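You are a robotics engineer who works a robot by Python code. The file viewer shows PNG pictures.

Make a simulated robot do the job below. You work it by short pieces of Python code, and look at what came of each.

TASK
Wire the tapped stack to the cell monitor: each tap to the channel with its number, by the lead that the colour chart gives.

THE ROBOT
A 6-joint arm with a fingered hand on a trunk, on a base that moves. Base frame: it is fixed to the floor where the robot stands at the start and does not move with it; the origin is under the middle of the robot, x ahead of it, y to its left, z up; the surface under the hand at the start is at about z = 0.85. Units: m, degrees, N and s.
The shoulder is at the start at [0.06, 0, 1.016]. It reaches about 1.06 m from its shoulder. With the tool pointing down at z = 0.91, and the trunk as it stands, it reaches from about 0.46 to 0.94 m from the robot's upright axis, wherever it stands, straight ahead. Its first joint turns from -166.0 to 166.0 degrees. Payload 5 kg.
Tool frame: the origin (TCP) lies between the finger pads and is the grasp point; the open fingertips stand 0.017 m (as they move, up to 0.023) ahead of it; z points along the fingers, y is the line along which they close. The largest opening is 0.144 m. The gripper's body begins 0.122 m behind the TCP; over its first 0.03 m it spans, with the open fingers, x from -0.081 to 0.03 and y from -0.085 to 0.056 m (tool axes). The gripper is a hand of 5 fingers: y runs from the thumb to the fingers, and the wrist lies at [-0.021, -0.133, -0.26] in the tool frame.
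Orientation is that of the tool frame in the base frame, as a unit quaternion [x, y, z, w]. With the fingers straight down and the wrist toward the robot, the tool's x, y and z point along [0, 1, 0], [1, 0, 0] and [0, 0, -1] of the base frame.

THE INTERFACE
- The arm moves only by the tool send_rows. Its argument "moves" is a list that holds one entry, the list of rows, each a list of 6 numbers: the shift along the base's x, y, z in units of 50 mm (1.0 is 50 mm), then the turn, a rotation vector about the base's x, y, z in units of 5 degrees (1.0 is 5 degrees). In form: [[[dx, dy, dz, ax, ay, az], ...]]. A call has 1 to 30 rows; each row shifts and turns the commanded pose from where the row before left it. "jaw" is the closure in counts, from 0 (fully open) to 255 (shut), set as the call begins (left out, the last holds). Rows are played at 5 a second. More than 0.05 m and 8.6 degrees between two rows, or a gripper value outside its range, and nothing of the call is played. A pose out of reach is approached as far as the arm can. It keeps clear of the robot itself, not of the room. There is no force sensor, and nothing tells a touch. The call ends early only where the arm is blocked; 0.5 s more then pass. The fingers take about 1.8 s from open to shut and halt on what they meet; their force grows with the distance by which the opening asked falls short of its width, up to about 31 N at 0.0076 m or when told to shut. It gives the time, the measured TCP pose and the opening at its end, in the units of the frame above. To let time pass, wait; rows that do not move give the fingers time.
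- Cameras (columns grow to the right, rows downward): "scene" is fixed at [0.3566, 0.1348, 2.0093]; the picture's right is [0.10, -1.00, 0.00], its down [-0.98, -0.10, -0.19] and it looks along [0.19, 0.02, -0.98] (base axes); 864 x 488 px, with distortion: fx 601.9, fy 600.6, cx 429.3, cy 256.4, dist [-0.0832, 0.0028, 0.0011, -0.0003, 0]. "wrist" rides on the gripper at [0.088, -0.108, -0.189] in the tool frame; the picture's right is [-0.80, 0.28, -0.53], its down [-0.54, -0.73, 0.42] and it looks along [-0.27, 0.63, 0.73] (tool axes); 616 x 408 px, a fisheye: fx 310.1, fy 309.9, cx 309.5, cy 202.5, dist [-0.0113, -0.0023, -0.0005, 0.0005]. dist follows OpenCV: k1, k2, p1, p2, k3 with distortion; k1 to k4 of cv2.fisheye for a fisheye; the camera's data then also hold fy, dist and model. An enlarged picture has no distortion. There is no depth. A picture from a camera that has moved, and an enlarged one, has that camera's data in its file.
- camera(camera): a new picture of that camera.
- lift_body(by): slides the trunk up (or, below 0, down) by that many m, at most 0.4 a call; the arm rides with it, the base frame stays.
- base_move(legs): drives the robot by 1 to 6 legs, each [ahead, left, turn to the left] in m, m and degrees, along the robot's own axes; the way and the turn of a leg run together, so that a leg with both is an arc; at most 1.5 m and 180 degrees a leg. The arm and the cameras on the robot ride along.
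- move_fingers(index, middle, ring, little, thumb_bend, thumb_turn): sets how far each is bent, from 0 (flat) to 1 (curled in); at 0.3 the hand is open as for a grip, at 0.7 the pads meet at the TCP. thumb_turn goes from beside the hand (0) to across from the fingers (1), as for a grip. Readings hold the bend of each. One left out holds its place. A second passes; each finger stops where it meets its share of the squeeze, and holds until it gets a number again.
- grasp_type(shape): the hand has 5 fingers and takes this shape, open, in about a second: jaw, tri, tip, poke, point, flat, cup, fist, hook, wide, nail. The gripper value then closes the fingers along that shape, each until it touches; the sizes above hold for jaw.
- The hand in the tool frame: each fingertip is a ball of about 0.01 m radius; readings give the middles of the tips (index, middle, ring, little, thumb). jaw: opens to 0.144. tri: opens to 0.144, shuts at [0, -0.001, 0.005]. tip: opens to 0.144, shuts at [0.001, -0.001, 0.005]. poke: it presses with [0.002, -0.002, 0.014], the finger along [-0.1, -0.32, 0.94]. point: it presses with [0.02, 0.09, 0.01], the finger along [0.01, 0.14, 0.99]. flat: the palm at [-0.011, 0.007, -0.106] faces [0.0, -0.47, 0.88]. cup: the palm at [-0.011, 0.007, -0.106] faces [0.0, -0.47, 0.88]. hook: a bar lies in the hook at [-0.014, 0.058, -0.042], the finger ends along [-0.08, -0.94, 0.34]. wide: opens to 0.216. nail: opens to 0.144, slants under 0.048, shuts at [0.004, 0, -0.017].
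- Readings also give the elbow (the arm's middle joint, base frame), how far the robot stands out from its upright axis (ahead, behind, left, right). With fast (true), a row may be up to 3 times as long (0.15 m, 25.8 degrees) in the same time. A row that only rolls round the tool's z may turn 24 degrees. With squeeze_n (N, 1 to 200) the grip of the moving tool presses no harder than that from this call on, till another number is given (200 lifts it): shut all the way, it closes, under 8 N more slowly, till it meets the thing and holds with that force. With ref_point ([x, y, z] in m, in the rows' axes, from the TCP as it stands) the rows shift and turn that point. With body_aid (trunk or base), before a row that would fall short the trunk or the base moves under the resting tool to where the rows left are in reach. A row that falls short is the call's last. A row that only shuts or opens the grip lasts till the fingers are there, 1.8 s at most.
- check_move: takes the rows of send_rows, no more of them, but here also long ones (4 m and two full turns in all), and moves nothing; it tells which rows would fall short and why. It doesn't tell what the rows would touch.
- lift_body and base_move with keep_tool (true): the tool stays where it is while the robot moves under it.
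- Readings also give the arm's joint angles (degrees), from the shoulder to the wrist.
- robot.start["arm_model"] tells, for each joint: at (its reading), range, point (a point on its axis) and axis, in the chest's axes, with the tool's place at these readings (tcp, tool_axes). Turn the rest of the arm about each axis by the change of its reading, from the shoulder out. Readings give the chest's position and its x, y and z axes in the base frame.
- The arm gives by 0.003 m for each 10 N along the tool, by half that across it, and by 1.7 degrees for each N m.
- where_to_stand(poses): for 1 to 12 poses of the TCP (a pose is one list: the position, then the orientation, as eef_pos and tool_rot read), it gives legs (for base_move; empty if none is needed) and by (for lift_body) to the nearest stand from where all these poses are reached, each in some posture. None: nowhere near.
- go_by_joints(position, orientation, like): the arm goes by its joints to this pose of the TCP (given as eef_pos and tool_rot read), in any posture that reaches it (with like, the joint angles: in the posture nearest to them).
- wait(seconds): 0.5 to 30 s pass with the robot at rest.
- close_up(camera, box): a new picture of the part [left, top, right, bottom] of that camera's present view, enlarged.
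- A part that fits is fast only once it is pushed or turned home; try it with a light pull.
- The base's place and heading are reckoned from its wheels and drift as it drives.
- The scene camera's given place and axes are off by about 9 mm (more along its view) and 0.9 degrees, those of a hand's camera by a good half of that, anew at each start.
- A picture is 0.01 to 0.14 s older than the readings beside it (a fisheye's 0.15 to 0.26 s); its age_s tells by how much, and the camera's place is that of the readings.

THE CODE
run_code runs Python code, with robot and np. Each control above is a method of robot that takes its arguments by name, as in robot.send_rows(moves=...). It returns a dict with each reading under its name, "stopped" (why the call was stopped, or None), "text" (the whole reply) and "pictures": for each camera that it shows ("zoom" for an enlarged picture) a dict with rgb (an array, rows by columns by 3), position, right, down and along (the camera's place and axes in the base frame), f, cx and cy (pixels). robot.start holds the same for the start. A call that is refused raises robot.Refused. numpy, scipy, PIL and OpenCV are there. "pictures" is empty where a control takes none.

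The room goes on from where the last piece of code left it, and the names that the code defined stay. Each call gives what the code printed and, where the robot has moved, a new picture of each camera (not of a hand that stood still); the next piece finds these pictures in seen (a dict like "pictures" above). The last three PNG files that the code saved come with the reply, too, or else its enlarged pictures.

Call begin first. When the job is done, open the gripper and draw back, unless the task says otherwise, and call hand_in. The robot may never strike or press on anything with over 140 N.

Request:
begin()

```text
The code runs in /workdir/runs/start0.
t: 0.0
eef_pos: [0.5347, 0.0618, 1.1378]
tool_rot: [0.707, 0.707, 0.0, 0.0]
gripper_width: 0.1435
shape: jaw
bend: [0.3, 0.3, 0.3, 0.3, 0.3, 0.97]
fingertips: [[0.0091, 0.0814, 0.0049], [-0.0159, 0.0818, 0.0062], [-0.039, 0.0832, 0.0002], [-0.0609, 0.0799, -0.0257], [-0.0003, -0.0828, 0.0035]]
joint angles: [-6.7, -17.2, 0.0, 108.0, -21.6, 61.4, -8.1]
elbow: [-0.0058, -0.0081, 1.3668]
trunk travel left (down, up): [-0.425, 0.165]
robot x, y, heading: [0.0001, -0.0019, 0.1]
stands out: [0.643, 0.319, 0.319, 0.319]
chest position: [0.0005, 0.0017, 1.0158]
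chest axes: [[1.0, 0.0, -0.0004], [0.0, 1.0, -0.0005], [0.0004, 0.0005, 1.0]]
at 0 s; pictures: scene, wrist
```

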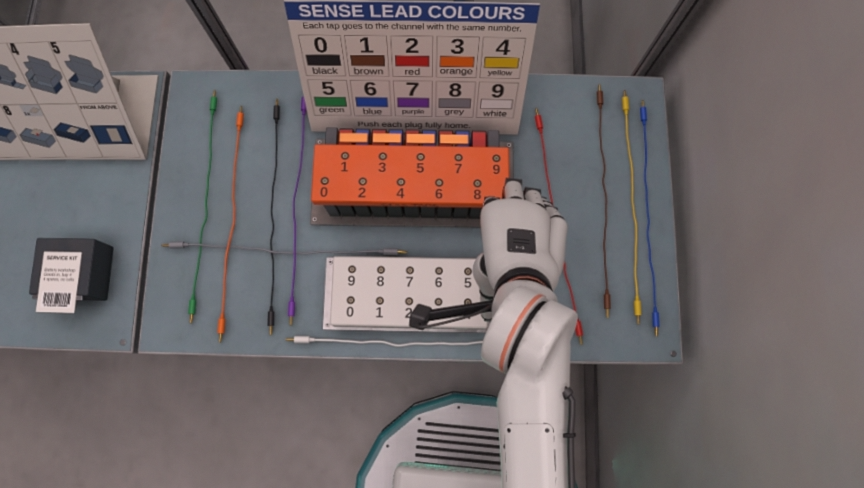

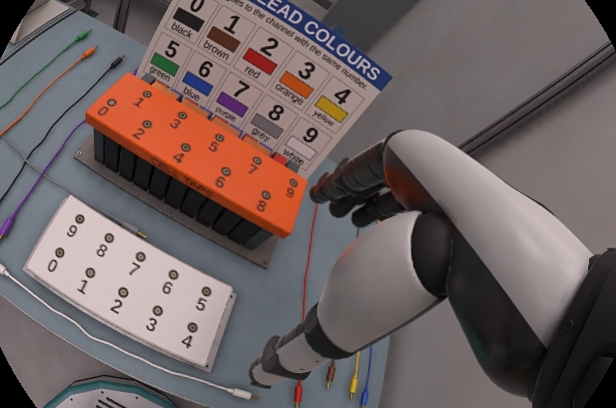

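```python
import time, json
from PIL import Image
print(robot.start.keys())
for k,v in robot.start.items():
    if k!='pictures': print(k, v)
for k,v in robot.start['pictures'].items():
    print(k,{a:(b if a!='rgb' else b.shape) for a,b in v.items()})
def save(p,name): Image.fromarray(np.asarray(p['rgb']).astype(np.uint8)).save(name)
r=robot.close_up(camera='scene',box=[270,0,560,230]); save(r['pictures']['zoom'],'a.png')
print({a:(b if a!='rgb' else b.shape) for a,b in r['pictures']['zoom'].items()})
r=robot.close_up(camera='scene',box=[150,190,450,360]); save(r['pictures']['zoom'],'b.png')
r=robot.close_up(camera='scene',box=[520,60,720,360]); save(r['pictures']['zoom'],'c.png')
```

```text
dict_keys(['stopped', 'text', 't', 'eef_pos', 'tool_rot', 'gripper_width', 'shape', 'bend', 'fingertips', 'joint angles', 'elbow', 'trunk travel left (down, up)', 'robot x, y, heading', 'stands out', 'chest position', 'chest axes', 'pictures', 'arm_model'])
stopped None
text t: 0.0
eef_pos: [0.5347, 0.0618, 1.1378]
tool_rot: [0.707, 0.707, 0.0, 0.0]
gripper_width: 0.1435
shape: jaw
bend: [0.3, 0.3, 0.3, 0.3, 0.3, 0.97]
fingertips: [[0.0091, 0.0814, 0.0049], [-0.0159, 0.0818, 0.0062], [-0.039, 0.0832, 0.0002], [-0.0609, 0.0799, -0.0257], [-0.0003, -0.0828, 0.0035]]
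joint angles: [-6.7, -17.2, 0.0, 108.0, -21.6, 61.4, -8.1]
elbow: [-0.0058, -0.0081, 1.3668]
trunk travel left (down, up): [-0.425, 0.165]
robot x, y, heading: [0.0001, -0.0019, 0.1]
stands out: [0.643, 0.319, 0.319, 0.319]
chest position: [0.0005, 0.0017, 1.0158]
chest axes: [[1.0, 0.0, -0.0004], [0.0, 1.0, -0.0005], [0.0004, 0.0005, 1.0]]
t 0.0
eef_pos [0.5347, 0.0618, 1.1378]
tool_rot [0.707, 0.707, 0.0, 0.0]
gripper_width 0.1435
shape jaw
bend [0.3, 0.3, 0.3, 0.3, 0.3, 0.97]
fingertips [[0.0091, 0.0814, 0.0049], [-0.0159, 0.0818, 0.0062], [-0.039, 0.0832, 0.0002], [-0.0609, 0.0799, -0.0257], [-0.0003, -0.0828, 0.0035]]
joint angles [-6.7, -17.2, 0.0, 108.0, -21.6, 61.4, -8.1]
elbow [-0.0058, -0.0081, 1.3668]
trunk travel left (down, up) [-0.425, 0.165]
robot x, y, heading [0.0001, -0.0019, 0.1]
stands out [0.643, 0.319, 0.319, 0.319]
chest position [0.0005, 0.0017, 1.0158]
chest axes [[1.0, 0.0, -0.0004], [0.0, 1.0, -0.0005], [0.0004, 0.0005, 1.0]]
arm_model {'at': [-6.67, -17.19, 0.0, 107.99, -21.61, 61.42, -8.12], 'range': [[-164.0, 164.0], [-84.0, 118.0], [0.0, 0.0], [2.0, 147.0], [-164.0, 164.0], [-164.0, 164.0], [-172.0, 172.0]], 'point': [[0.0597, -0.0004, -0.1714], [0.0596, -0.0005, 0.0003], [0.0284, -0.0042, 0.1016], [-0.0072, -0.0085, 0.3497], [0.1237, 0.0068, 0.3871], [0.4008, 0.0392, 0.3833], [0.4429, 0.0393, 0.3274]], 'axis': [[0.0004, 0.0005, -1.0], [-0.1162, 0.9932, 0.0005], [0.0, 0.0, 0.0], [-0.1162, 0.9932, 0.0005], [0.9931, 0.1162, -0.0136], [0.3989, 0.8574, -0.3253], [0.6022, 0.0003, -0.7983]], 'slides': [False, False, False, False, False, False, False], 'tcp': [0.5342, 0.0606, 0.1232], 'tool_axes': [[0.0, 1.0, 0.0005], [1.0, 0.0, 0.0005], [0.0005, 0.0005, -1.0]]}
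scene {'position': array([0.3566, 0.1348, 2.0093]), 'right': array([ 0.0974, -0.9952,  0.    ]), 'down': array([-0.9767, -0.0956, -0.1924]), 'along': array([ 0.1915,  0.0187, -0.9813]), 'f': 601.9, 'cx': 429.3, 'cy': 256.4, 'fy': 600.6, 'dist': array([-0.0832,  0.0028,  0.0011, -0.0003,  0.    ]), 'model': 'radial', 'age_s': 0.083, 'rgb': (488, 864, 3)}
wrist {'position': array([0.426 , 0.1492, 1.3275]), 'right': array([ 0.2846, -0.7962,  0.534 ]), 'down': array([-0.7257, -0.5428, -0.4227]), 'along': array([ 0.6264, -0.2672, -0.7323]), 'f': 310.1, 'cx': 309.5, 'cy': 202.5, 'fy': 309.9, 'dist': array([-0.0113, -0.0023, -0.0005,  0.0005]), 'model': 'fisheye', 'age_s': 0.237, 'rgb': (408, 616, 3)}
{'position': array([0.3566, 0.1348, 2.0093]), 'right': array([ 0.0974, -0.9952,  0.    ]), 'down': array([-0.9767, -0.0956, -0.1924]), 'along': array([ 0.1915,  0.0187, -0.9813]), 'f': 1237.3, 'cx': 462.1, 'cy': 540.6, 'age_s': 0.083, 'rgb': (486, 864, 3)}
at 0 s; pictures: a.png, b.png, c.png
```

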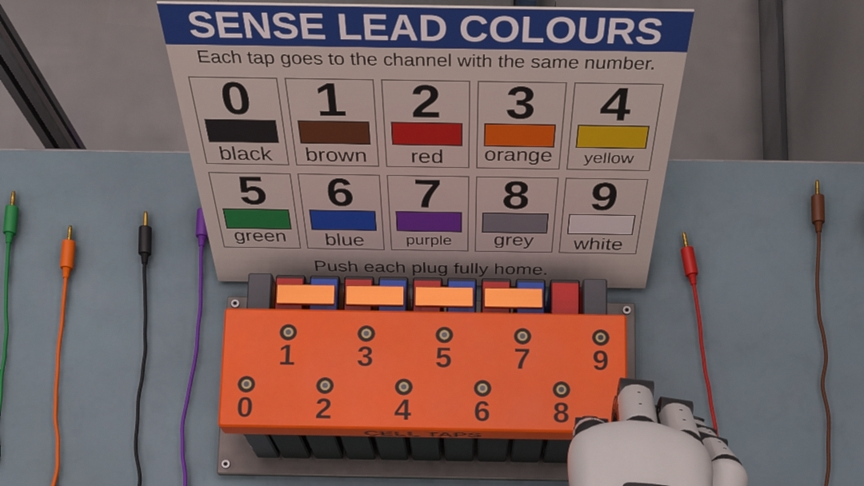

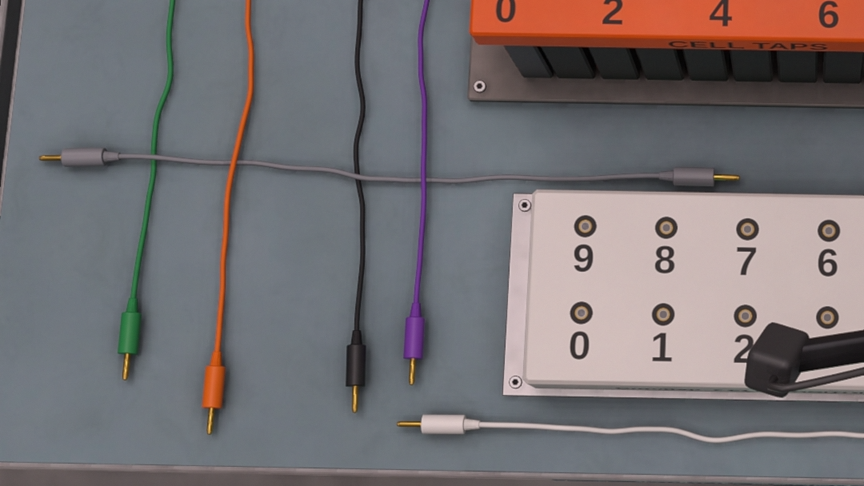

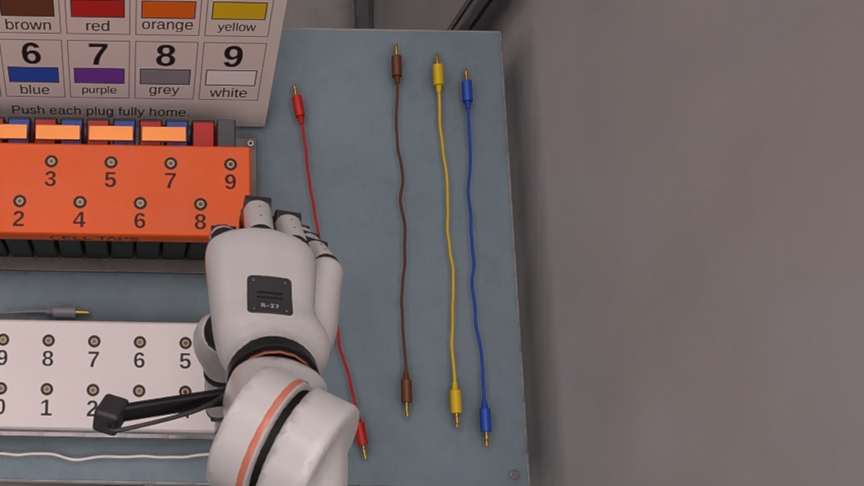

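```python
import cv2, pickle
from scipy.spatial.transform import Rotation as Rot, Slerp
from scipy.optimize import least_squares
np.set_printoptions(precision=4,suppress=True,linewidth=160)
S={'last':robot.start}
def upd(r):
    if 'eef_pos' in r and r['eef_pos'] is not None: S['last']=r
    return r
def pose():
    r=S['last']; return np.array(r['eef_pos'],float), Rot.from_quat(r['tool_rot'])
def rows_to(p0,R0,p1,R1,step=0.03,ang=6.0):
    d=np.array(p1)-p0; rv=(R1*R0.inv()).as_rotvec(degrees=True)
    n=int(max(1,np.ceil(np.linalg.norm(d)/step),np.ceil(np.linalg.norm(rv)/ang)))
    return [list(map(float,np.r_[d/n/0.05,rv/n/5]))]*n
R_DOWN=Rot.from_matrix(np.array([[0,1,0],[1,0,0],[0,0,-1]],float).T)
p,R=pose()
rows=rows_to(p,R,[0.45,-0.42,1.2],R_DOWN)
print(robot.check_move(moves=[rows])['text'])
r=upd(robot.send_rows(moves=[rows])); print(r['text']); print(r.keys())
```

```text
every row is in reach
fingertips at the last pose, as now bent (base frame): [[0.531, -0.411, 1.197], [0.532, -0.436, 1.196], [0.533, -0.459, 1.202], [0.53, -0.481, 1.228], [0.367, -0.42, 1.199]]
t: 4.5
eef_pos: [0.4674, -0.3, 1.182]
tool_rot: [0.683, 0.728, -0.034, 0.039]
gripper_width: 0.1439
shape: jaw
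bend: [0.3, 0.3, 0.3, 0.31, 0.3, 0.97]
fingertips: [[0.0091, 0.0814, 0.0049], [-0.0159, 0.0818, 0.0062], [-0.039, 0.0832, 0.0002], [-0.0616, 0.0797, -0.0267], [-0.0003, -0.0828, 0.0035]]
joint angles: [48.4, -5.5, 0.0, 91.0, 4.3, 80.5, -81.0]
elbow: [0.0614, -0.0024, 1.3697]
joints allow a turn about the tool's z of: [150.0, -60.0]
trunk travel left (down, up): [-0.424, 0.166]
robot x, y, heading: [0.0022, 0.0029, 0.3]
stands out: [0.575, 0.319, 0.319, 0.378]
chest position: [0.0008, 0.002, 1.0163]
chest axes: [[1.0, 0.0038, 0.0], [-0.0038, 1.0, -0.0004], [0.0, 0.0004, 1.0]]
stopped in row 15: the arm was blocked; the commanded pose is now the measured one
dict_keys(['stopped', 'text', 't', 'eef_pos', 'tool_rot', 'gripper_width', 'shape', 'bend', 'fingertips', 'joint angles', 'elbow', "joints allow a turn about the tool's z of", 'trunk travel left (down, up)', 'robot x, y, heading', 'stands out', 'chest position', 'chest axes', 'stopped in row 15', 'pictures'])
at 4 s; pictures: scene, wrist
```

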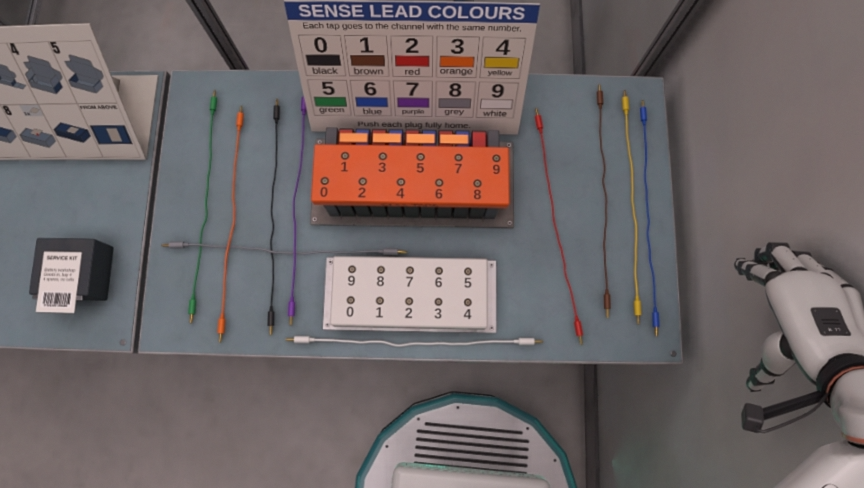

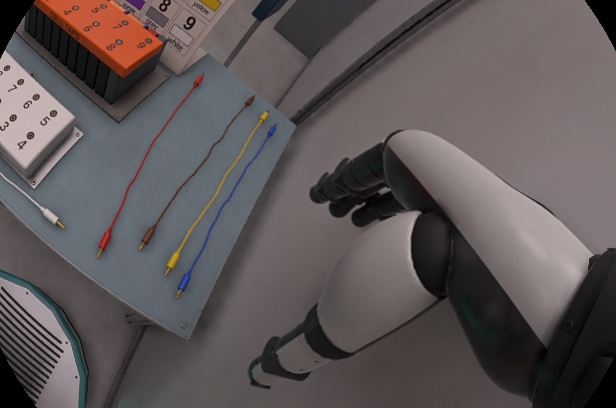

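```python
p,R=pose()
rows=rows_to(p,R,[0.47,-0.22,1.19],R_DOWN,step=0.02,ang=3)
r=upd(robot.send_rows(moves=[rows])); print(r['text'])
def zoom(cam,box,name=None):
    r=robot.close_up(camera=cam,box=[float(b) for b in box]); z=r['pictures']['zoom']
    if name: save(z,name)
    return z
def cam(c,name=None):
    r=robot.camera(camera=c); z=r['pictures'][c]
    if name: save(z,name)
    return z
Z0={}
Z0['stack']=zoom('scene',[300,115,530,240],'a.png')
Z0['mon']=zoom('scene',[310,240,520,355],'b.png')
Z0['plug']=zoom('scene',[180,270,324,351],'c.png')
for k,v in Z0.items(): print(k,{a:(b if a!='rgb' else b.shape) for a,b in v.items()})
```

```text
t: 5.9
eef_pos: [0.4691, -0.2186, 1.1904]
tool_rot: [0.711, 0.703, 0.0, -0.011]
gripper_width: 0.1439
shape: jaw
bend: [0.3, 0.3, 0.3, 0.31, 0.3, 0.97]
fingertips: [[0.0091, 0.0814, 0.0049], [-0.0159, 0.0818, 0.0062], [-0.039, 0.0832, 0.0002], [-0.0607, 0.0784, -0.0254], [-0.0003, -0.0828, 0.0035]]
joint angles: [41.5, -11.5, 0.0, 95.6, 1.4, 82.1, -67.2]
elbow: [0.0357, 0.0255, 1.3702]
joints allow a turn about the tool's z of: [130.0, -70.0]
trunk travel left (down, up): [-0.424, 0.166]
robot x, y, heading: [0.0022, 0.0029, 0.3]
stands out: [0.577, 0.319, 0.319, 0.319]
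chest position: [0.0011, 0.0017, 1.0164]
chest axes: [[1.0, 0.0039, -0.0003], [-0.0039, 1.0, 0.0], [0.0003, 0.0, 1.0]]
stack {'position': array([0.3566, 0.1348, 2.0093]), 'right': array([ 0.0974, -0.9952,  0.    ]), 'down': array([-0.9767, -0.0956, -0.1924]), 'along': array([ 0.1915,  0.0187, -0.9813]), 'f': 2241.8, 'cx': 485.9, 'cy': 540.1, 'age_s': 0.106, 'rgb': (486, 864, 3)}
mon {'position': array([0.3566, 0.1348, 2.0093]), 'right': array([ 0.0974, -0.9952,  0.    ]), 'down': array([-0.9767, -0.0956, -0.1924]), 'along': array([ 0.1915,  0.0187, -0.9813]), 'f': 2464.6, 'cx': 490.9, 'cy': 73.6, 'age_s': 0.106, 'rgb': (486, 864, 3)}
plug {'position': array([0.3566, 0.1348, 2.0093]), 'right': array([ 0.0974, -0.9952,  0.    ]), 'down': array([-0.9767, -0.0956, -0.1924]), 'along': array([ 0.1915,  0.0187, -0.9813]), 'f': 3518.3, 'cx': 1481.1, 'cy': -78.0, 'age_s': 0.106, 'rgb': (486, 864, 3)}
at 6 s; pictures: scene, wrist, a.png, b.png, c.png
```

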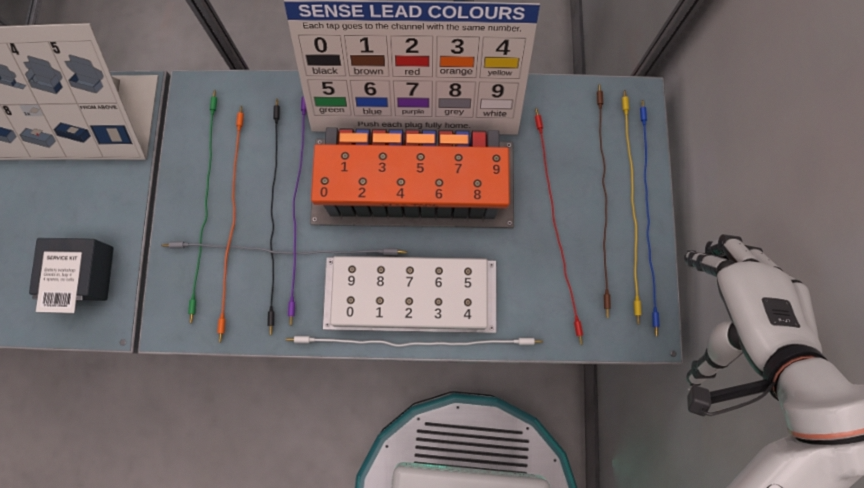

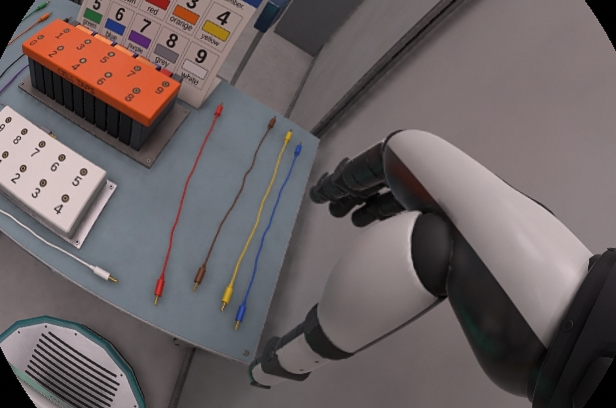

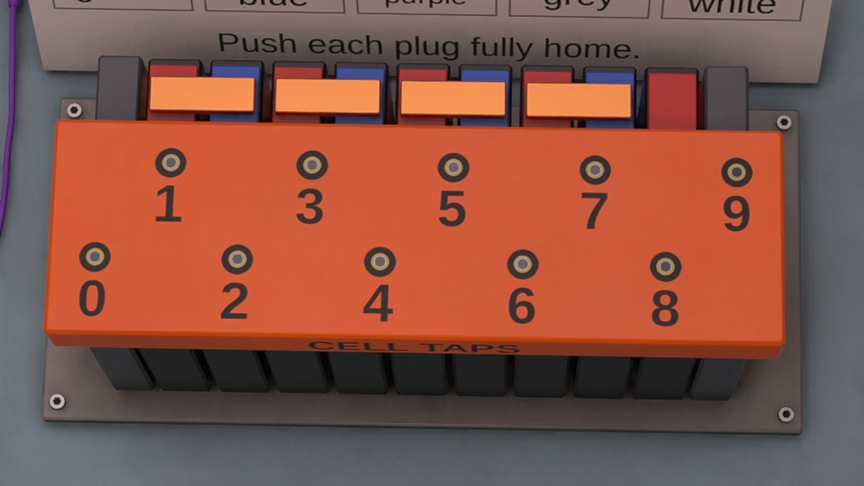

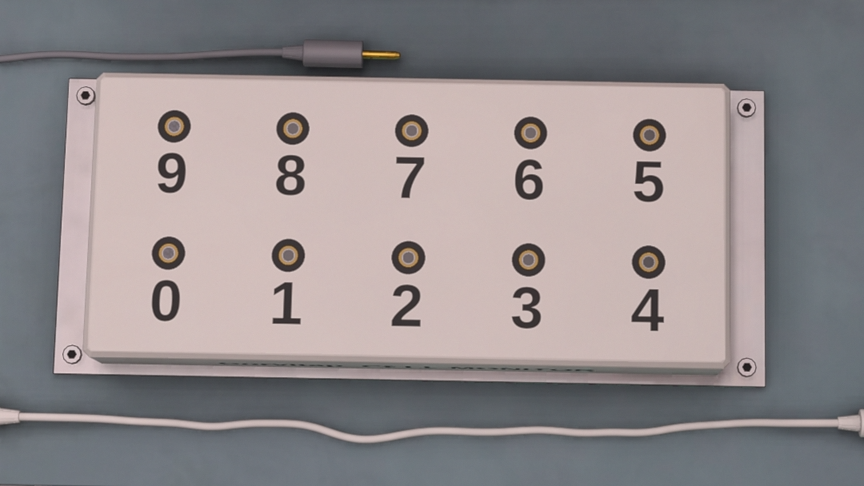

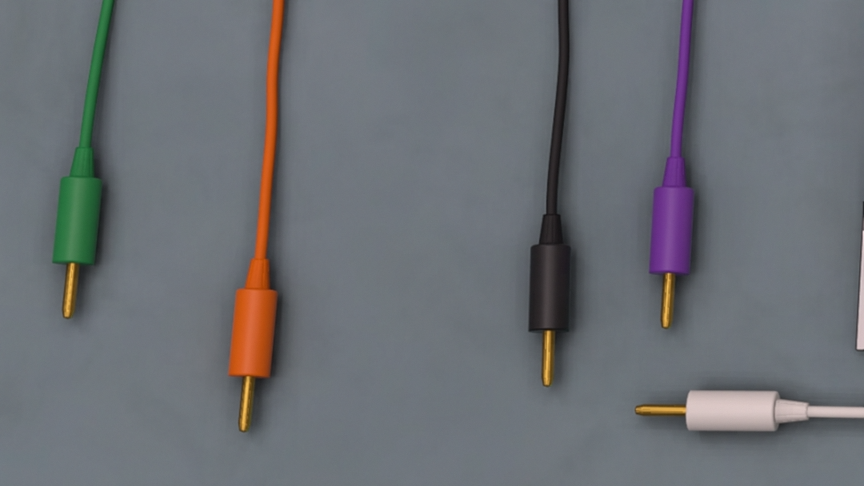

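```python
def camR(c): return np.array([c['right'],c['down'],c['along']],float).T
def ray_c(c,uv):
    uv=np.atleast_2d(np.array(uv,float))
    fy=c.get('fy',c['f'])
    K=np.array([[c['f'],0,c['cx']],[0,fy,c['cy']],[0,0,1]])
    m=c.get('model')
    if m=='fisheye':
        xd=(uv[:,0]-c['cx'])/c['f']; yd=(uv[:,1]-c['cy'])/fy; rd=np.hypot(xd,yd); th=rd.copy(); k=c['dist']
        for _ in range(20): th=rd/(1+k[0]*th**2+k[1]*th**4+k[2]*th**6+k[3]*th**8)
        s=np.sin(th)/np.maximum(rd,1e-9)
        d=np.c_[xd*s,yd*s,np.cos(th)]
    elif m=='radial':
        x=cv2.undistortPointsIter(uv.reshape(-1,1,2),K,np.array(c['dist'],float),None,None,(3,50,1e-9)).reshape(-1,2); d=np.c_[x,np.ones(len(x))]
    else:
        d=np.c_[(uv[:,0]-c['cx'])/c['f'],(uv[:,1]-c['cy'])/fy,np.ones(len(uv))]
    return d/np.linalg.norm(d,axis=1)[:,None]
def ray(c,uv): return ray_c(c,uv)@camR(c).T
def onz(c,uv,z):
    d=ray(c,uv); t=(z-c['position'][2])/d[:,2]; return c['position']+d*t[:,None]
def proj(c,P):
    P=np.atleast_2d(np.array(P,float)); q=(P-c['position'])@camR(c); fy=c.get('fy',c['f']); m=c.get('model')
    if m=='fisheye':
        r=np.hypot(q[:,0],q[:,1]); th=np.arctan2(r,q[:,2]); k=c['dist']; td=th*(1+k[0]*th**2+k[1]*th**4+k[2]*th**6+k[3]*th**8)
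        x=q[:,0]/np.maximum(r,1e-9)*td; y=q[:,1]/np.maximum(r,1e-9)*td
    else:
        x=q[:,0]/q[:,2]; y=q[:,1]/q[:,2]
        if m=='radial':
            k1,k2,p1,p2,k3=c['dist']; r2=x*x+y*y; g=1+k1*r2+k2*r2**2+k3*r2**3
            x,y=x*g+2*p1*x*y+p2*(r2+2*x*x), y*g+p1*(r2+2*y*y)+2*p2*x*y
    return np.c_[c['f']*x+c['cx'],fy*y+c['cy']]
def tri(rays):
    A=np.zeros((3,3)); b=np.zeros(3)
    for o,d in rays:
        M=np.eye(3)-np.outer(d,d); A+=M; b+=M@o
    P=np.linalg.solve(A,b)
    return P,[float(np.linalg.norm(np.cross(P-o,d))) for o,d in rays]
sc=robot.start['pictures']['scene']; w0=robot.start['pictures']['wrist']
for nm,a,b in [('m9',(352,270),(80,218)),('m4',(467,302),(193,327)),('s0',(324,181),(112,102)),('s9',(496,158),(293,183)),('whitepin',(542,342),(258,398)),('greenpin',(215,91),(89,30))]:
    print(nm,tri([(sc['position'],ray(sc,a)[0]),(w0['position'],ray(w0,b)[0])]))
print(onz(sc,[(682,362),(663,77),(140,352),(168,71),(283,0),(540,4),(520,133),(312,130)],0.85))
p,R=pose()
r=upd(robot.send_rows(moves=[rows_to(p,R,[0.5,0.08,1.15],R_DOWN)]))
for sh in ['tri','tip','nail']:
    r=upd(robot.grasp_type(shape=sh)); print(sh,r['bend'],r['fingertips'])
    r=upd(robot.send_rows(moves=[[[0]*6]],jaw=230)); print('  ',r['gripper_width'],r['bend'],r['fingertips'])
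    z=zoom('wrist',[200,120,500,400],sh+'.png')
    print({a:(b if a!='rgb' else b.shape) for a,b in z.items()})
```

```text
m9 (array([0.5332, 0.2967, 0.9035]), [0.0006394143167601061, 0.0006396540069211221])
m4 (array([0.5008, 0.0755, 0.8491]), [0.00039597997154051, 0.00039568598146984035])
s0 (array([0.6806, 0.3587, 0.967 ]), [6.311510754966201e-05, 7.16426834077048e-05])
s9 (array([0.7608, 0.051 , 0.9529]), [0.0011058212919865388, 0.0011057274245656577])
whitepin (array([ 0.4397, -0.0813,  0.8123]), [2.4620042735460564e-05, 2.942401990132259e-05])
greenpin (array([0.8918, 0.6432, 0.8517]), [0.002365750197683871, 0.0023664020572056695])
[[ 0.4234 -0.3489  0.85  ]
 [ 1.0209 -0.3014  0.85  ]
 [ 0.3395  0.698   0.85  ]
 [ 0.9332  0.7546  0.85  ]
 [ 1.1237  0.5322  0.85  ]
 [ 1.1672 -0.029   0.85  ]
 [ 0.8593 -0.0036  0.85  ]
 [ 0.8244  0.4236  0.85  ]]
tri [0.31, 0.3, 0.92, 0.93, 0.31, 0.97] [[0.0122, 0.0815, 0.0054], [-0.0119, 0.0819, 0.0061], [-0.036, -0.0109, -0.0715], [-0.0514, -0.0117, -0.0823], [-0.0003, -0.0828, 0.0035]]
   0.0145 [0.69, 0.69, 0.96, 0.97, 0.66, 1.0] [[0.0123, 0.014, 0.0044], [-0.0134, 0.0126, 0.0039], [-0.0352, -0.0103, -0.0811], [-0.0522, -0.0112, -0.0886], [0.0, -0.0131, 0.0026]]
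{'position': array([0.3905, 0.1657, 1.3399]), 'right': array([ 0.2775, -0.8025,  0.5281]), 'down': array([-0.7286, -0.5341, -0.4289]), 'along': array([ 0.6262, -0.2657, -0.7329]), 'f': 473.2, 'cx': 206.6, 'cy': 170.6, 'age_s': 0.222, 'rgb': (616, 616, 3)}
tip [0.3, 0.92, 0.95, 0.96, 0.31, 0.97] [[-0.0004, 0.0823, 0.0044], [-0.0127, -0.0069, -0.0644], [-0.0347, -0.0101, -0.0791], [-0.0527, -0.0117, -0.0885], [-0.0008, -0.082, 0.0028]]
   0.0144 [0.66, 0.93, 0.95, 0.96, 0.66, 1.0] [[0.0011, 0.0166, 0.0064], [-0.0127, -0.0049, -0.0665], [-0.0355, -0.0097, -0.0778], [-0.0514, -0.0114, -0.0886], [-0.0002, -0.0186, 0.0036]]
{'position': array([0.3905, 0.1657, 1.3399]), 'right': array([ 0.2775, -0.8025,  0.5281]), 'down': array([-0.7286, -0.5341, -0.4289]), 'along': array([ 0.6262, -0.2657, -0.7329]), 'f': 473.2, 'cx': 206.6, 'cy': 170.6, 'age_s': 0.227, 'rgb': (616, 616, 3)}
nail [0.3, 0.93, 0.95, 0.96, 0.31, 0.97] [[0.0006, 0.0816, 0.0042], [-0.0127, -0.0049, -0.0665], [-0.0355, -0.0097, -0.0778], [-0.0514, -0.0114, -0.0886], [0.0006, -0.0822, 0.003]]
   0.0288 [0.72, 0.93, 0.95, 0.96, 0.49, 1.0] [[0.0044, 0.0191, -0.0157], [-0.0118, -0.0058, -0.0671], [-0.0355, -0.0097, -0.0778], [-0.0514, -0.0114, -0.0886], [0.0025, -0.0262, -0.0171]]
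{'position': array([0.3905, 0.1657, 1.3399]), 'right': array([ 0.2775, -0.8025,  0.5282]), 'down': array([-0.7286, -0.5341, -0.4289]), 'along': array([ 0.6263, -0.2658, -0.7329]), 'f': 473.2, 'cx': 206.6, 'cy': 170.6, 'age_s': 0.223, 'rgb': (616, 616, 3)}
at 19 s; pictures: scene, wrist, tri.png, tip.png, nail.png
```

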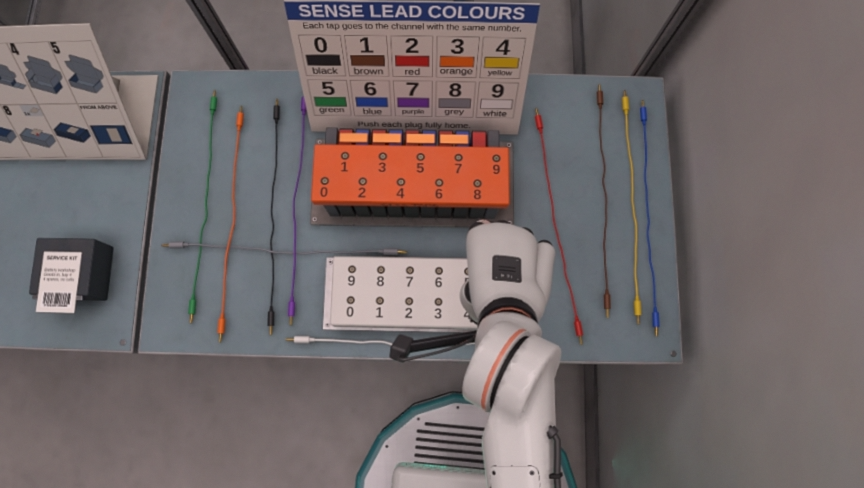

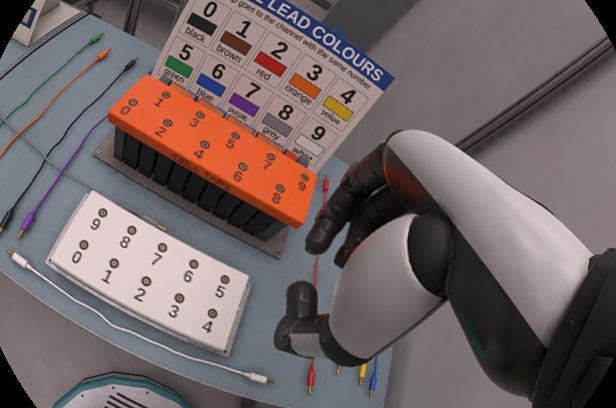

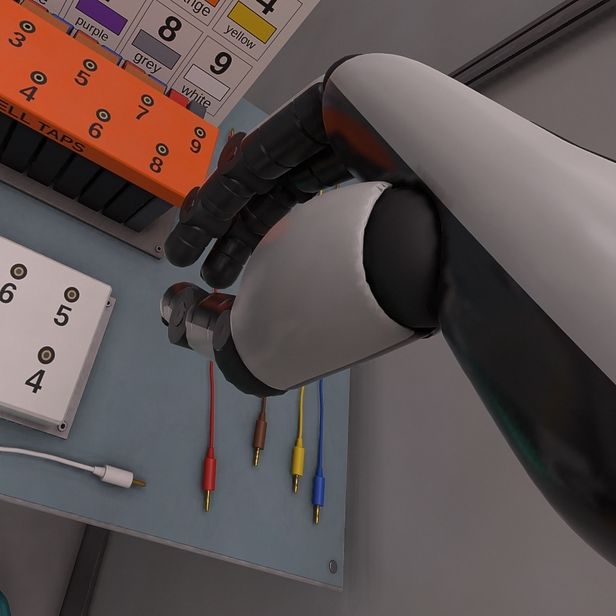

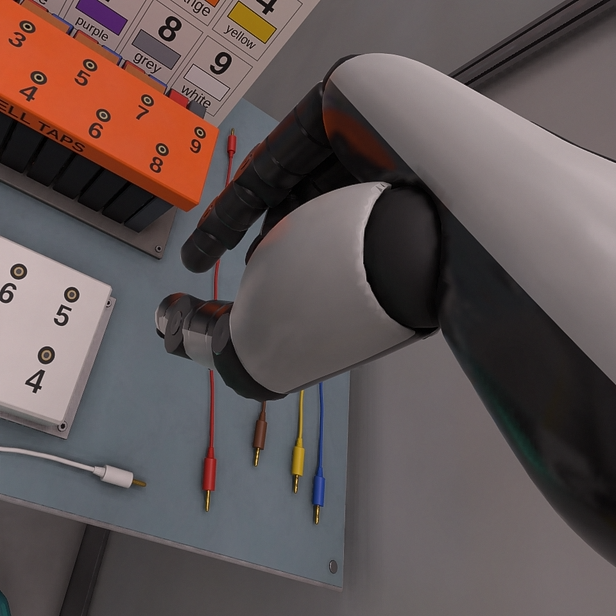

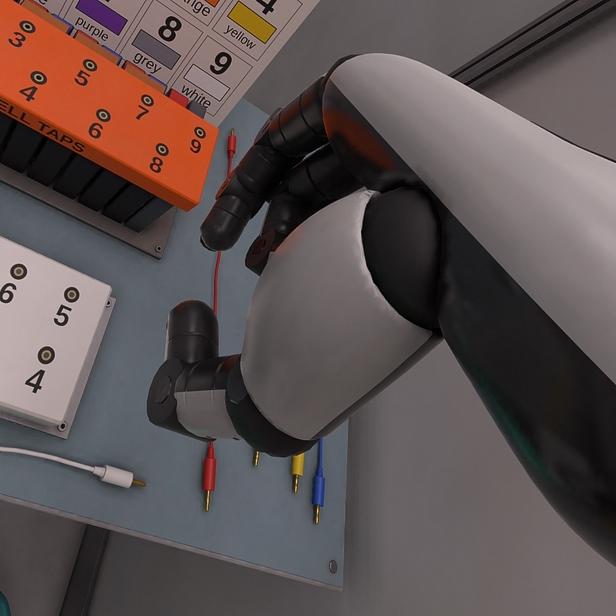

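```python
r=upd(robot.grasp_type(shape='tip'))
r=upd(robot.send_rows(moves=[[[0]*6]],jaw=200))
S['cmd']=None
def send(rows,**kw):
    r=upd(robot.send_rows(moves=[rows],**kw))
    if r['stopped']: print('STOPPED',r['stopped'])
    return r
def goto(p1,R1=None,step=0.03,ang=6.0,check=True,**kw):
    p0,R0=pose()
    if R1 is None: R1=R0
    rows=rows_to(p0,R0,np.array(p1,float),R1,step,ang)
    for i in range(0,len(rows),30):
        ch=rows[i:i+30]
        if check:
            t=robot.check_move(moves=[ch])['text']
            if not t.startswith('every row is in reach'): raise RuntimeError(t)
        r=send(ch,**kw)
        if r['stopped']: raise RuntimeError(r['text'])
    return r
def Rz(a): return Rot.from_euler('z',a,degrees=True)
def Ry(a): return Rot.from_euler('y',a,degrees=True)
def Rx(a): return Rot.from_euler('x',a,degrees=True)
def wcam():
    c=cam('wrist'); return c
def zoom_on(camname,c,P,margin=8,minw=None):
    uv=proj(c,P); lo=uv.min(0)-margin; hi=uv.max(0)+margin
    W,H=(616,408) if camname=='wrist' else (864,488)
    if minw:
        m=(lo+hi)/2; h=np.maximum((hi-lo)/2,minw/2); lo=m-h; hi=m+h
    box=[max(0,lo[0]),max(0,lo[1]),min(W,hi[0]),min(H,hi[1])]
    return zoom(camname,box)
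uv_m=np.array([(168,253),(288,255),(408,257),(528,260),(648,262),(649,135),(530,132),(411,131),(292,128),(174,126)],float)
uv_s=np.array([(95,256),(171,162),(237,259),(312,165),(380,262),(453,167),(522,264),(595,170),(665,266),(737,172)],float)
MON=onz(Z0['mon'],uv_m,0.89); STK=onz(Z0['stack'],uv_s,0.96)
print(MON,STK)
CAL=[]
def grab():
    c=wcam(); p,R=pose()
    d={'p':p,'R':R,'full':c,'r':{k:v for k,v in S['last'].items() if k!='pictures'}}
    d['mon']=zoom_on('wrist',c,MON,15); d['stk']=zoom_on('wrist',c,STK,15)
    CAL.append(d); return d
d=grab(); save(d['mon'],'a.png'); save(d['stk'],'b.png')
print(d['p'],{a:(b if a!='rgb' else b.shape) for a,b in d['mon'].items()})
```

```text
[[0.4777 0.2946 0.89  ]
 [0.4821 0.24   0.89  ]
 [0.4865 0.1855 0.89  ]
 [0.4905 0.1309 0.89  ]
 [0.4949 0.0763 0.89  ]
 [0.5534 0.0809 0.89  ]
 [0.5495 0.1355 0.89  ]
 [0.5446 0.1901 0.89  ]
 [0.5407 0.2449 0.89  ]
 [0.5363 0.2991 0.89  ]] [[0.6837 0.3589 0.96  ]
 [0.7354 0.3279 0.96  ]
 [0.6889 0.2896 0.96  ]
 [0.7406 0.2585 0.96  ]
 [0.6942 0.2198 0.96  ]
 [0.7464 0.1892 0.96  ]
 [0.7    0.1506 0.96  ]
 [0.7516 0.1194 0.96  ]
 [0.7058 0.081  0.96  ]
 [0.7574 0.0496 0.96  ]]
[0.4998 0.0787 1.1493] {'position': array([0.3905, 0.1657, 1.3399]), 'right': array([ 0.2775, -0.8025,  0.5281]), 'down': array([-0.7286, -0.5341, -0.4289]), 'along': array([ 0.6262, -0.2657, -0.7329]), 'f': 711.8, 'cx': 769.8, 'cy': 110.3, 'age_s': 0.225, 'rgb': (616, 616, 3)}
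at 22 s; pictures: scene, wrist, a.png, b.png
```

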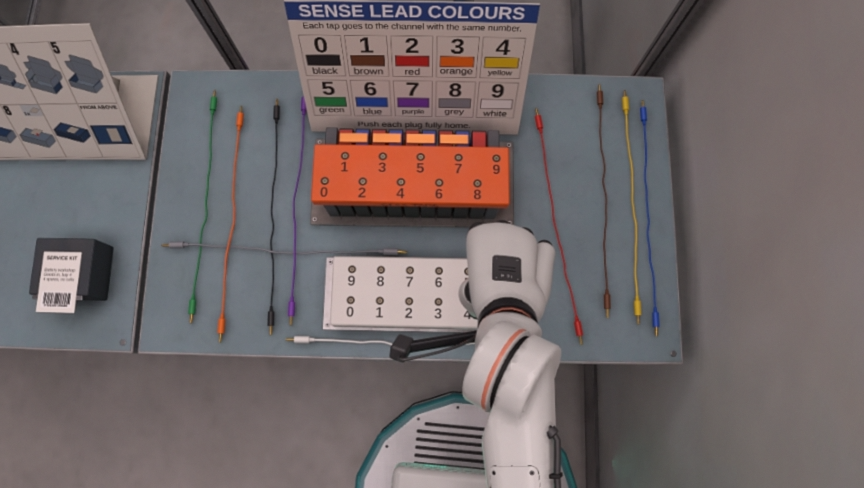

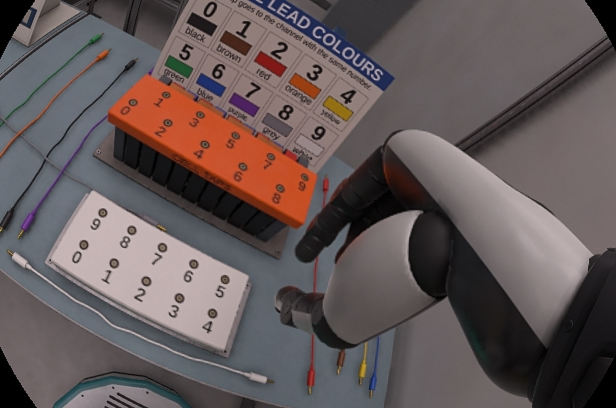

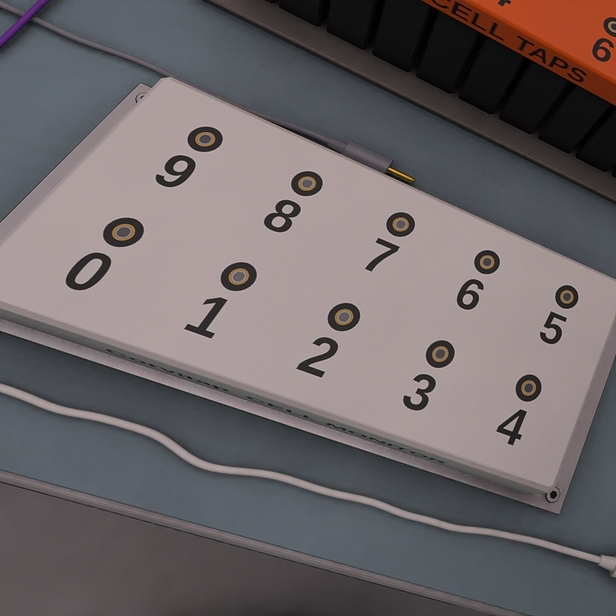

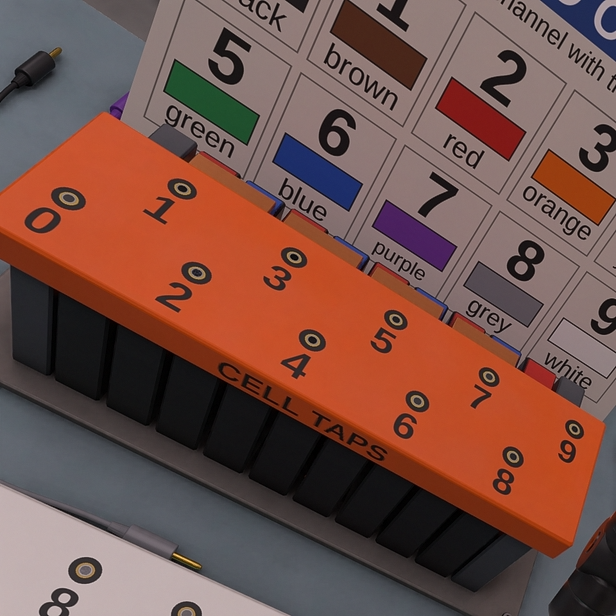

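```python
def rectify(c,P,half=0.025,res=0.00025,ex=(0,-1,0),ey=(-1,0,0),halfy=None):
    n=int(round(half/res)); m=int(round((halfy or half)/res))
    gx,gy=np.meshgrid(np.arange(-n,n+1)*res,np.arange(-m,m+1)*res)
    W=np.array(P)+gx[...,None]*np.array(ex)+gy[...,None]*np.array(ey)
    uv=proj(c,W.reshape(-1,3)).reshape(2*m+1,2*n+1,2).astype(np.float32)
    return cv2.remap(np.asarray(c['rgb']).astype(np.uint8),uv[...,0],uv[...,1],cv2.INTER_CUBIC,borderValue=0),W
def sock_tmpl(res=0.00025,R=0.0095):
    n=int(round(R/res)); gx,gy=np.meshgrid(np.arange(-n,n+1)*res,np.arange(-n,n+1)*res); r=np.hypot(gx,gy)
    t=np.where(r>0.0076,1.0,np.where(r>0.0045,0.15,np.where(r>0.0026,0.75,0.45))).astype(np.float32)
    return cv2.GaussianBlur(t,(0,0),1.2),n
TM,TN=sock_tmpl()
def find_sock(c,P,half=0.03):
    im,W=rectify(c,P,half)
    g=im[...,0].astype(np.float32)
    m=cv2.matchTemplate(g,TM,cv2.TM_CCOEFF_NORMED); m[~np.isfinite(m)]=0
    j,i=np.unravel_index(np.argmax(m),m.shape); s=float(m[j,i])
    if not(0<j<m.shape[0]-1 and 0<i<m.shape[1]-1): return None,0,None
    di=0.5*(m[j,i-1]-m[j,i+1])/(m[j,i-1]-2*m[j,i]+m[j,i+1]); dj=0.5*(m[j-1,i]-m[j+1,i])/(m[j-1,i]-2*m[j,i]+m[j+1,i])
    Q=W[j+TN,i+TN]+di*(W[0,1]-W[0,0])+dj*(W[1,0]-W[0,0])
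    return proj(c,Q)[0],s,Q
views=[([0.55,0.22,1.10],Rz(0)),([0.58,0.30,1.12],Rz(25)),([0.60,0.08,1.10],Rz(-30)),([0.62,0.05,1.10],Rz(-50)),([0.58,0.1,1.08],Rx(-25)),([0.55,0.15,1.12],Ry(20)*Rz(15)),([0.6,0.15,1.12],Ry(-20)),([0.6,0.2,1.10],Rz(50)*Rx(15))]
for p1,Rr in views:
    try:
        goto(p1,Rr*R_DOWN); robot.wait(seconds=0.5); upd(robot.wait(seconds=0.5)); d=grab()
        print(d['p'],d['r']['joint angles'],d['r']['robot x, y, heading'])
    except RuntimeError as e: print(e)
for d in CAL:
    print(np.round([find_sock(d['mon'],P)[1] for P in MON],2),np.round([find_sock(d['stk'],P)[1] for P in STK],2))
ims=[cv2.resize(np.asarray(d['full']['rgb']),(410,272)) for d in CAL]
while len(ims)%3: ims.append(ims[0]*0)
Image.fromarray(np.vstack([np.hstack(ims[i:i+3]) for i in range(0,len(ims),3)])).save('a.png')
```

```text
[0.551  0.2205 1.0993] [-28.6, -7.0, 0.0, 104.0, -37.9, 60.2, 20.9] [0.0022, 0.0029, 0.3]
[0.58   0.2984 1.1201] [-28.2, 2.1, 0.0, 91.4, -18.4, 58.2, -10.8] [0.0022, 0.0029, 0.3]
[0.598  0.08   1.0998] [-16.8, -3.7, 0.0, 100.9, -50.0, 69.4, 38.5] [0.0022, 0.0029, 0.3]
[0.6221 0.0508 1.0995] [-16.3, 4.7, 0.0, 91.4, -60.0, 84.8, 50.0] [0.0022, 0.0029, 0.3]
[0.5789 0.1012 1.0818] [-25.9, -3.2, 0.0, 104.7, -60.8, 68.2, 15.0] [0.0022, 0.0029, 0.3]
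[0.5507 0.1503 1.1189] [-10.8, 3.6, 0.0, 86.3, -18.7, 85.9, -28.2] [0.0022, 0.0029, 0.3]
[0.6007 0.1488 1.1206] [-20.6, -16.1, 0.0, 117.9, -46.7, 33.1, 38.3] [0.0022, 0.0029, 0.3]
[0.6009 0.2002 1.0998] [-4.2, 11.7, 0.0, 84.7, 14.2, 81.7, -72.9] [0.0022, 0.0029, 0.3]
[0.98 0.97 0.98 0.97 0.97 0.97 0.97 0.98 0.97 0.98] [0.98 0.95 0.97 0.95 0.96 0.96 0.98 0.97 0.97 0.96]
[0.97 0.95 0.97 0.97 0.95 0.95 0.97 0.97 0.96 0.97] [0.95 0.96 0.97 0.97 0.98 0.96 0.37 0.42 0.33 0.  ]
[0.95 0.96 0.97 0.96 0.3  0.95 0.96 0.97 0.97 0.93] [0.96 0.97 0.79 0.64 0.4  0.25 0.33 0.32 0.96 0.96]
[0.97 0.97 0.98 0.97 0.97 0.97 0.96 0.98 0.97 0.97] [0.97 0.96 0.99 0.96 0.98 0.97 0.98 0.97 0.96 0.95]
[0.31 0.95 0.97 0.95 0.96 0.97 0.93 0.97 0.96 0.4 ] [0.   0.37 0.98 0.98 0.98 0.98 0.98 0.98 0.98 0.95]
[0.98 0.97 0.97 0.97 0.95 0.95 0.96 0.97 0.98 0.98] [0.94 0.94 0.94 0.95 0.96 0.95 0.96 0.95 0.95 0.95]
[0.97 0.97 0.98 0.97 0.97 0.42 0.95 0.98 0.97 0.97] [0.97 0.96 0.98 0.96 0.98 0.97 0.4  0.51 0.4  0.38]
[0.98 0.97 0.97 0.97 0.97 0.96 0.97 0.98 0.98 0.98] [0.95 0.94 0.95 0.94 0.97 0.97 0.97 0.96 0.   0.95]
[0.96 0.97 0.98 0.97 0.32 0.96 0.97 0.98 0.97 0.96] [0.98 0.67 0.52 0.43 0.76 0.12 0.38 0.66 0.98 0.97]
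at 47 s; pictures: scene, wrist, a.png
```

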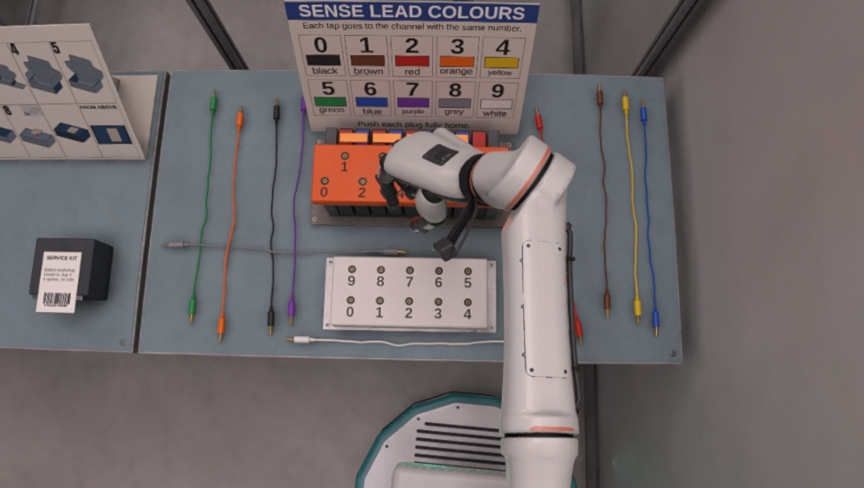

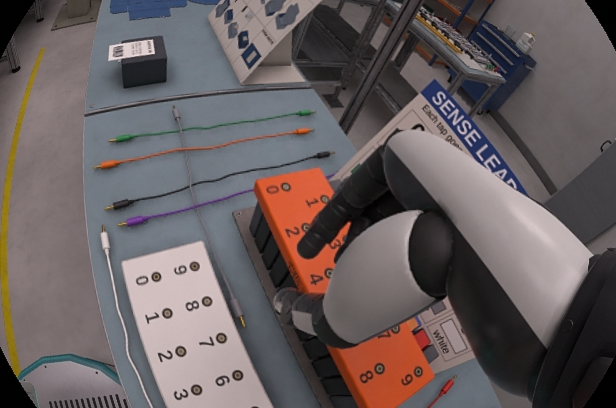

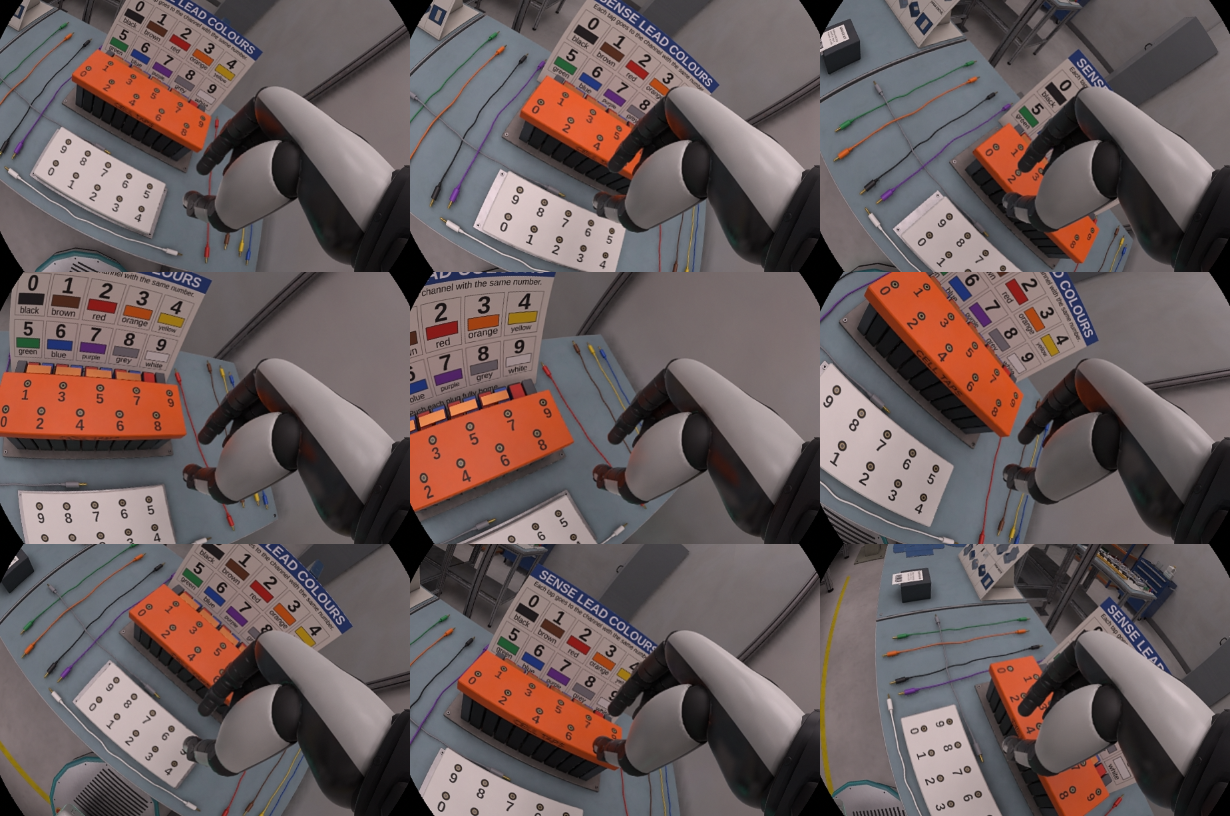

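```python
def orth(M):
    U,_,Vt=np.linalg.svd(M); return U@Vt
def corr(c,x):
    R=orth(camR(c)); R2=R@Rot.from_rotvec(x[3:6]).as_matrix()
    d=dict(c); d['position']=np.array(c['position'])+R@x[:3]; d['right'],d['down'],d['along']=R2.T
    return d
OBS=[]
for vi,d in enumerate(CAL):
    for key,PP,off in (('mon',MON,0),('stk',STK,10)):
        idx=[];uvs=[]
        for k,P in enumerate(PP):
            uv,s,Q=find_sock(d[key],P)
            if s>0.92: idx.append(k+off); uvs.append(uv)
        if idx: OBS.append((vi,d[key],np.array(idx),np.array(uvs)))
for key,PP,off in (('mon',MON,0),('stack',STK,10)):
    o=[find_sock(Z0[key],P,0.02) for P in PP]; print([round(a[1],2) for a in o])
    OBS.append((-1,Z0[key],np.arange(10)+off,np.array([a[0] for a in o])))
nv=len(CAL)
def res(x,sp=0.0004,sa=0.001):
    P=x[:60].reshape(20,3); xw=x[60:66]; xs=x[66:72]; xv=x[72:].reshape(nv,6); out=[]
    for vi,c,idx,uv in OBS:
        cc=corr(c,xs) if vi<0 else corr(corr(c,xv[vi]),xw)
        out.append(((proj(cc,P[idx])-uv)/0.3).ravel())
    out.append((xv/np.array([sp]*3+[sa]*3)).ravel())
    out.append(xw/np.array([.005]*3+[.01]*3)); out.append(xs/np.array([.01]*3+[.02]*3))
    return np.concatenate(out)
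x0=np.r_[MON.ravel(),STK.ravel(),np.zeros(12+6*nv)]
sol=least_squares(res,x0,x_scale=0.001,loss='soft_l1')
x=sol.x; print('rms',np.sqrt(np.mean(sol.fun**2)))
print(x[:60].reshape(20,3)); print('wrist',x[60:63],np.degrees(x[63:66])); print('scene',x[66:69],np.degrees(x[69:72]))
xv=x[72:].reshape(nv,6); print(np.c_[xv[:,:3]*1000,np.degrees(xv[:,3:])])
cov=np.linalg.inv(sol.jac.T@sol.jac); print(np.sqrt(np.diag(cov))[[0,1,2,30,31,32]+list(range(60,72))])
XW=x[60:66].copy(); XS=x[66:72].copy(); SOCK=x[:60].reshape(20,3).copy()
```

```text
[0.99, 0.99, 0.99, 0.99, 0.99, 0.99, 0.99, 0.99, 0.99, 0.99]
[0.99, 0.99, 0.99, 0.99, 0.99, 0.99, 0.99, 0.99, 0.99, 0.98]
rms 0.4458836750404206
[[0.4774 0.2965 0.8959]
 [0.4817 0.2426 0.8957]
 [0.4859 0.1887 0.8957]
 [0.4901 0.1347 0.8956]
 [0.4943 0.0809 0.8955]
 [0.5522 0.0854 0.8956]
 [0.548  0.1393 0.8956]
 [0.5438 0.1932 0.8957]
 [0.5395 0.2472 0.8958]
 [0.5353 0.301  0.8959]
 [0.6765 0.3571 0.9781]
 [0.7271 0.327  0.9781]
 [0.6817 0.2893 0.9782]
 [0.7323 0.259  0.9782]
 [0.687  0.2214 0.9781]
 [0.7376 0.1912 0.9781]
 [0.6923 0.1535 0.9781]
 [0.7429 0.1233 0.978 ]
 [0.6976 0.0856 0.978 ]
 [0.7482 0.0555 0.9779]]
wrist [ 0.0042 -0.0054 -0.0071] [-0.0893 -0.0138 -0.2985]
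scene [0.0014 0.0057 0.0086] [ 0.2819 -0.2604  0.0635]
[[-0.0255  0.2611  0.1634 -0.0457  0.0226  0.0322]
 [-0.2591 -0.0241 -0.3008  0.0085 -0.0429 -0.0465]
 [-0.2193  0.519   0.4407 -0.0164  0.0001  0.0601]
 [ 0.1179 -0.5698 -0.0449  0.0392  0.0177  0.033 ]
 [ 1.1447 -0.2336 -0.4377 -0.0641  0.0138 -0.0438]
 [ 0.0602 -0.6273 -0.5129  0.0727 -0.0358 -0.0022]
 [ 0.088  -0.1485 -0.6992  0.0077  0.0041 -0.0031]
 [ 0.1888  0.3541  1.8164  0.0115  0.0667 -0.0253]
 [-0.731   0.2397  1.1324 -0.0116 -0.043  -0.0014]]
[0.0007 0.001  0.0014 0.001  0.0012 0.0013 0.0009 0.001  0.001  0.0013 0.0014 0.0017 0.0026 0.0026 0.0031 0.0023 0.0024 0.002 ]
at 47 s; pictures: none, as the robot has not moved
```

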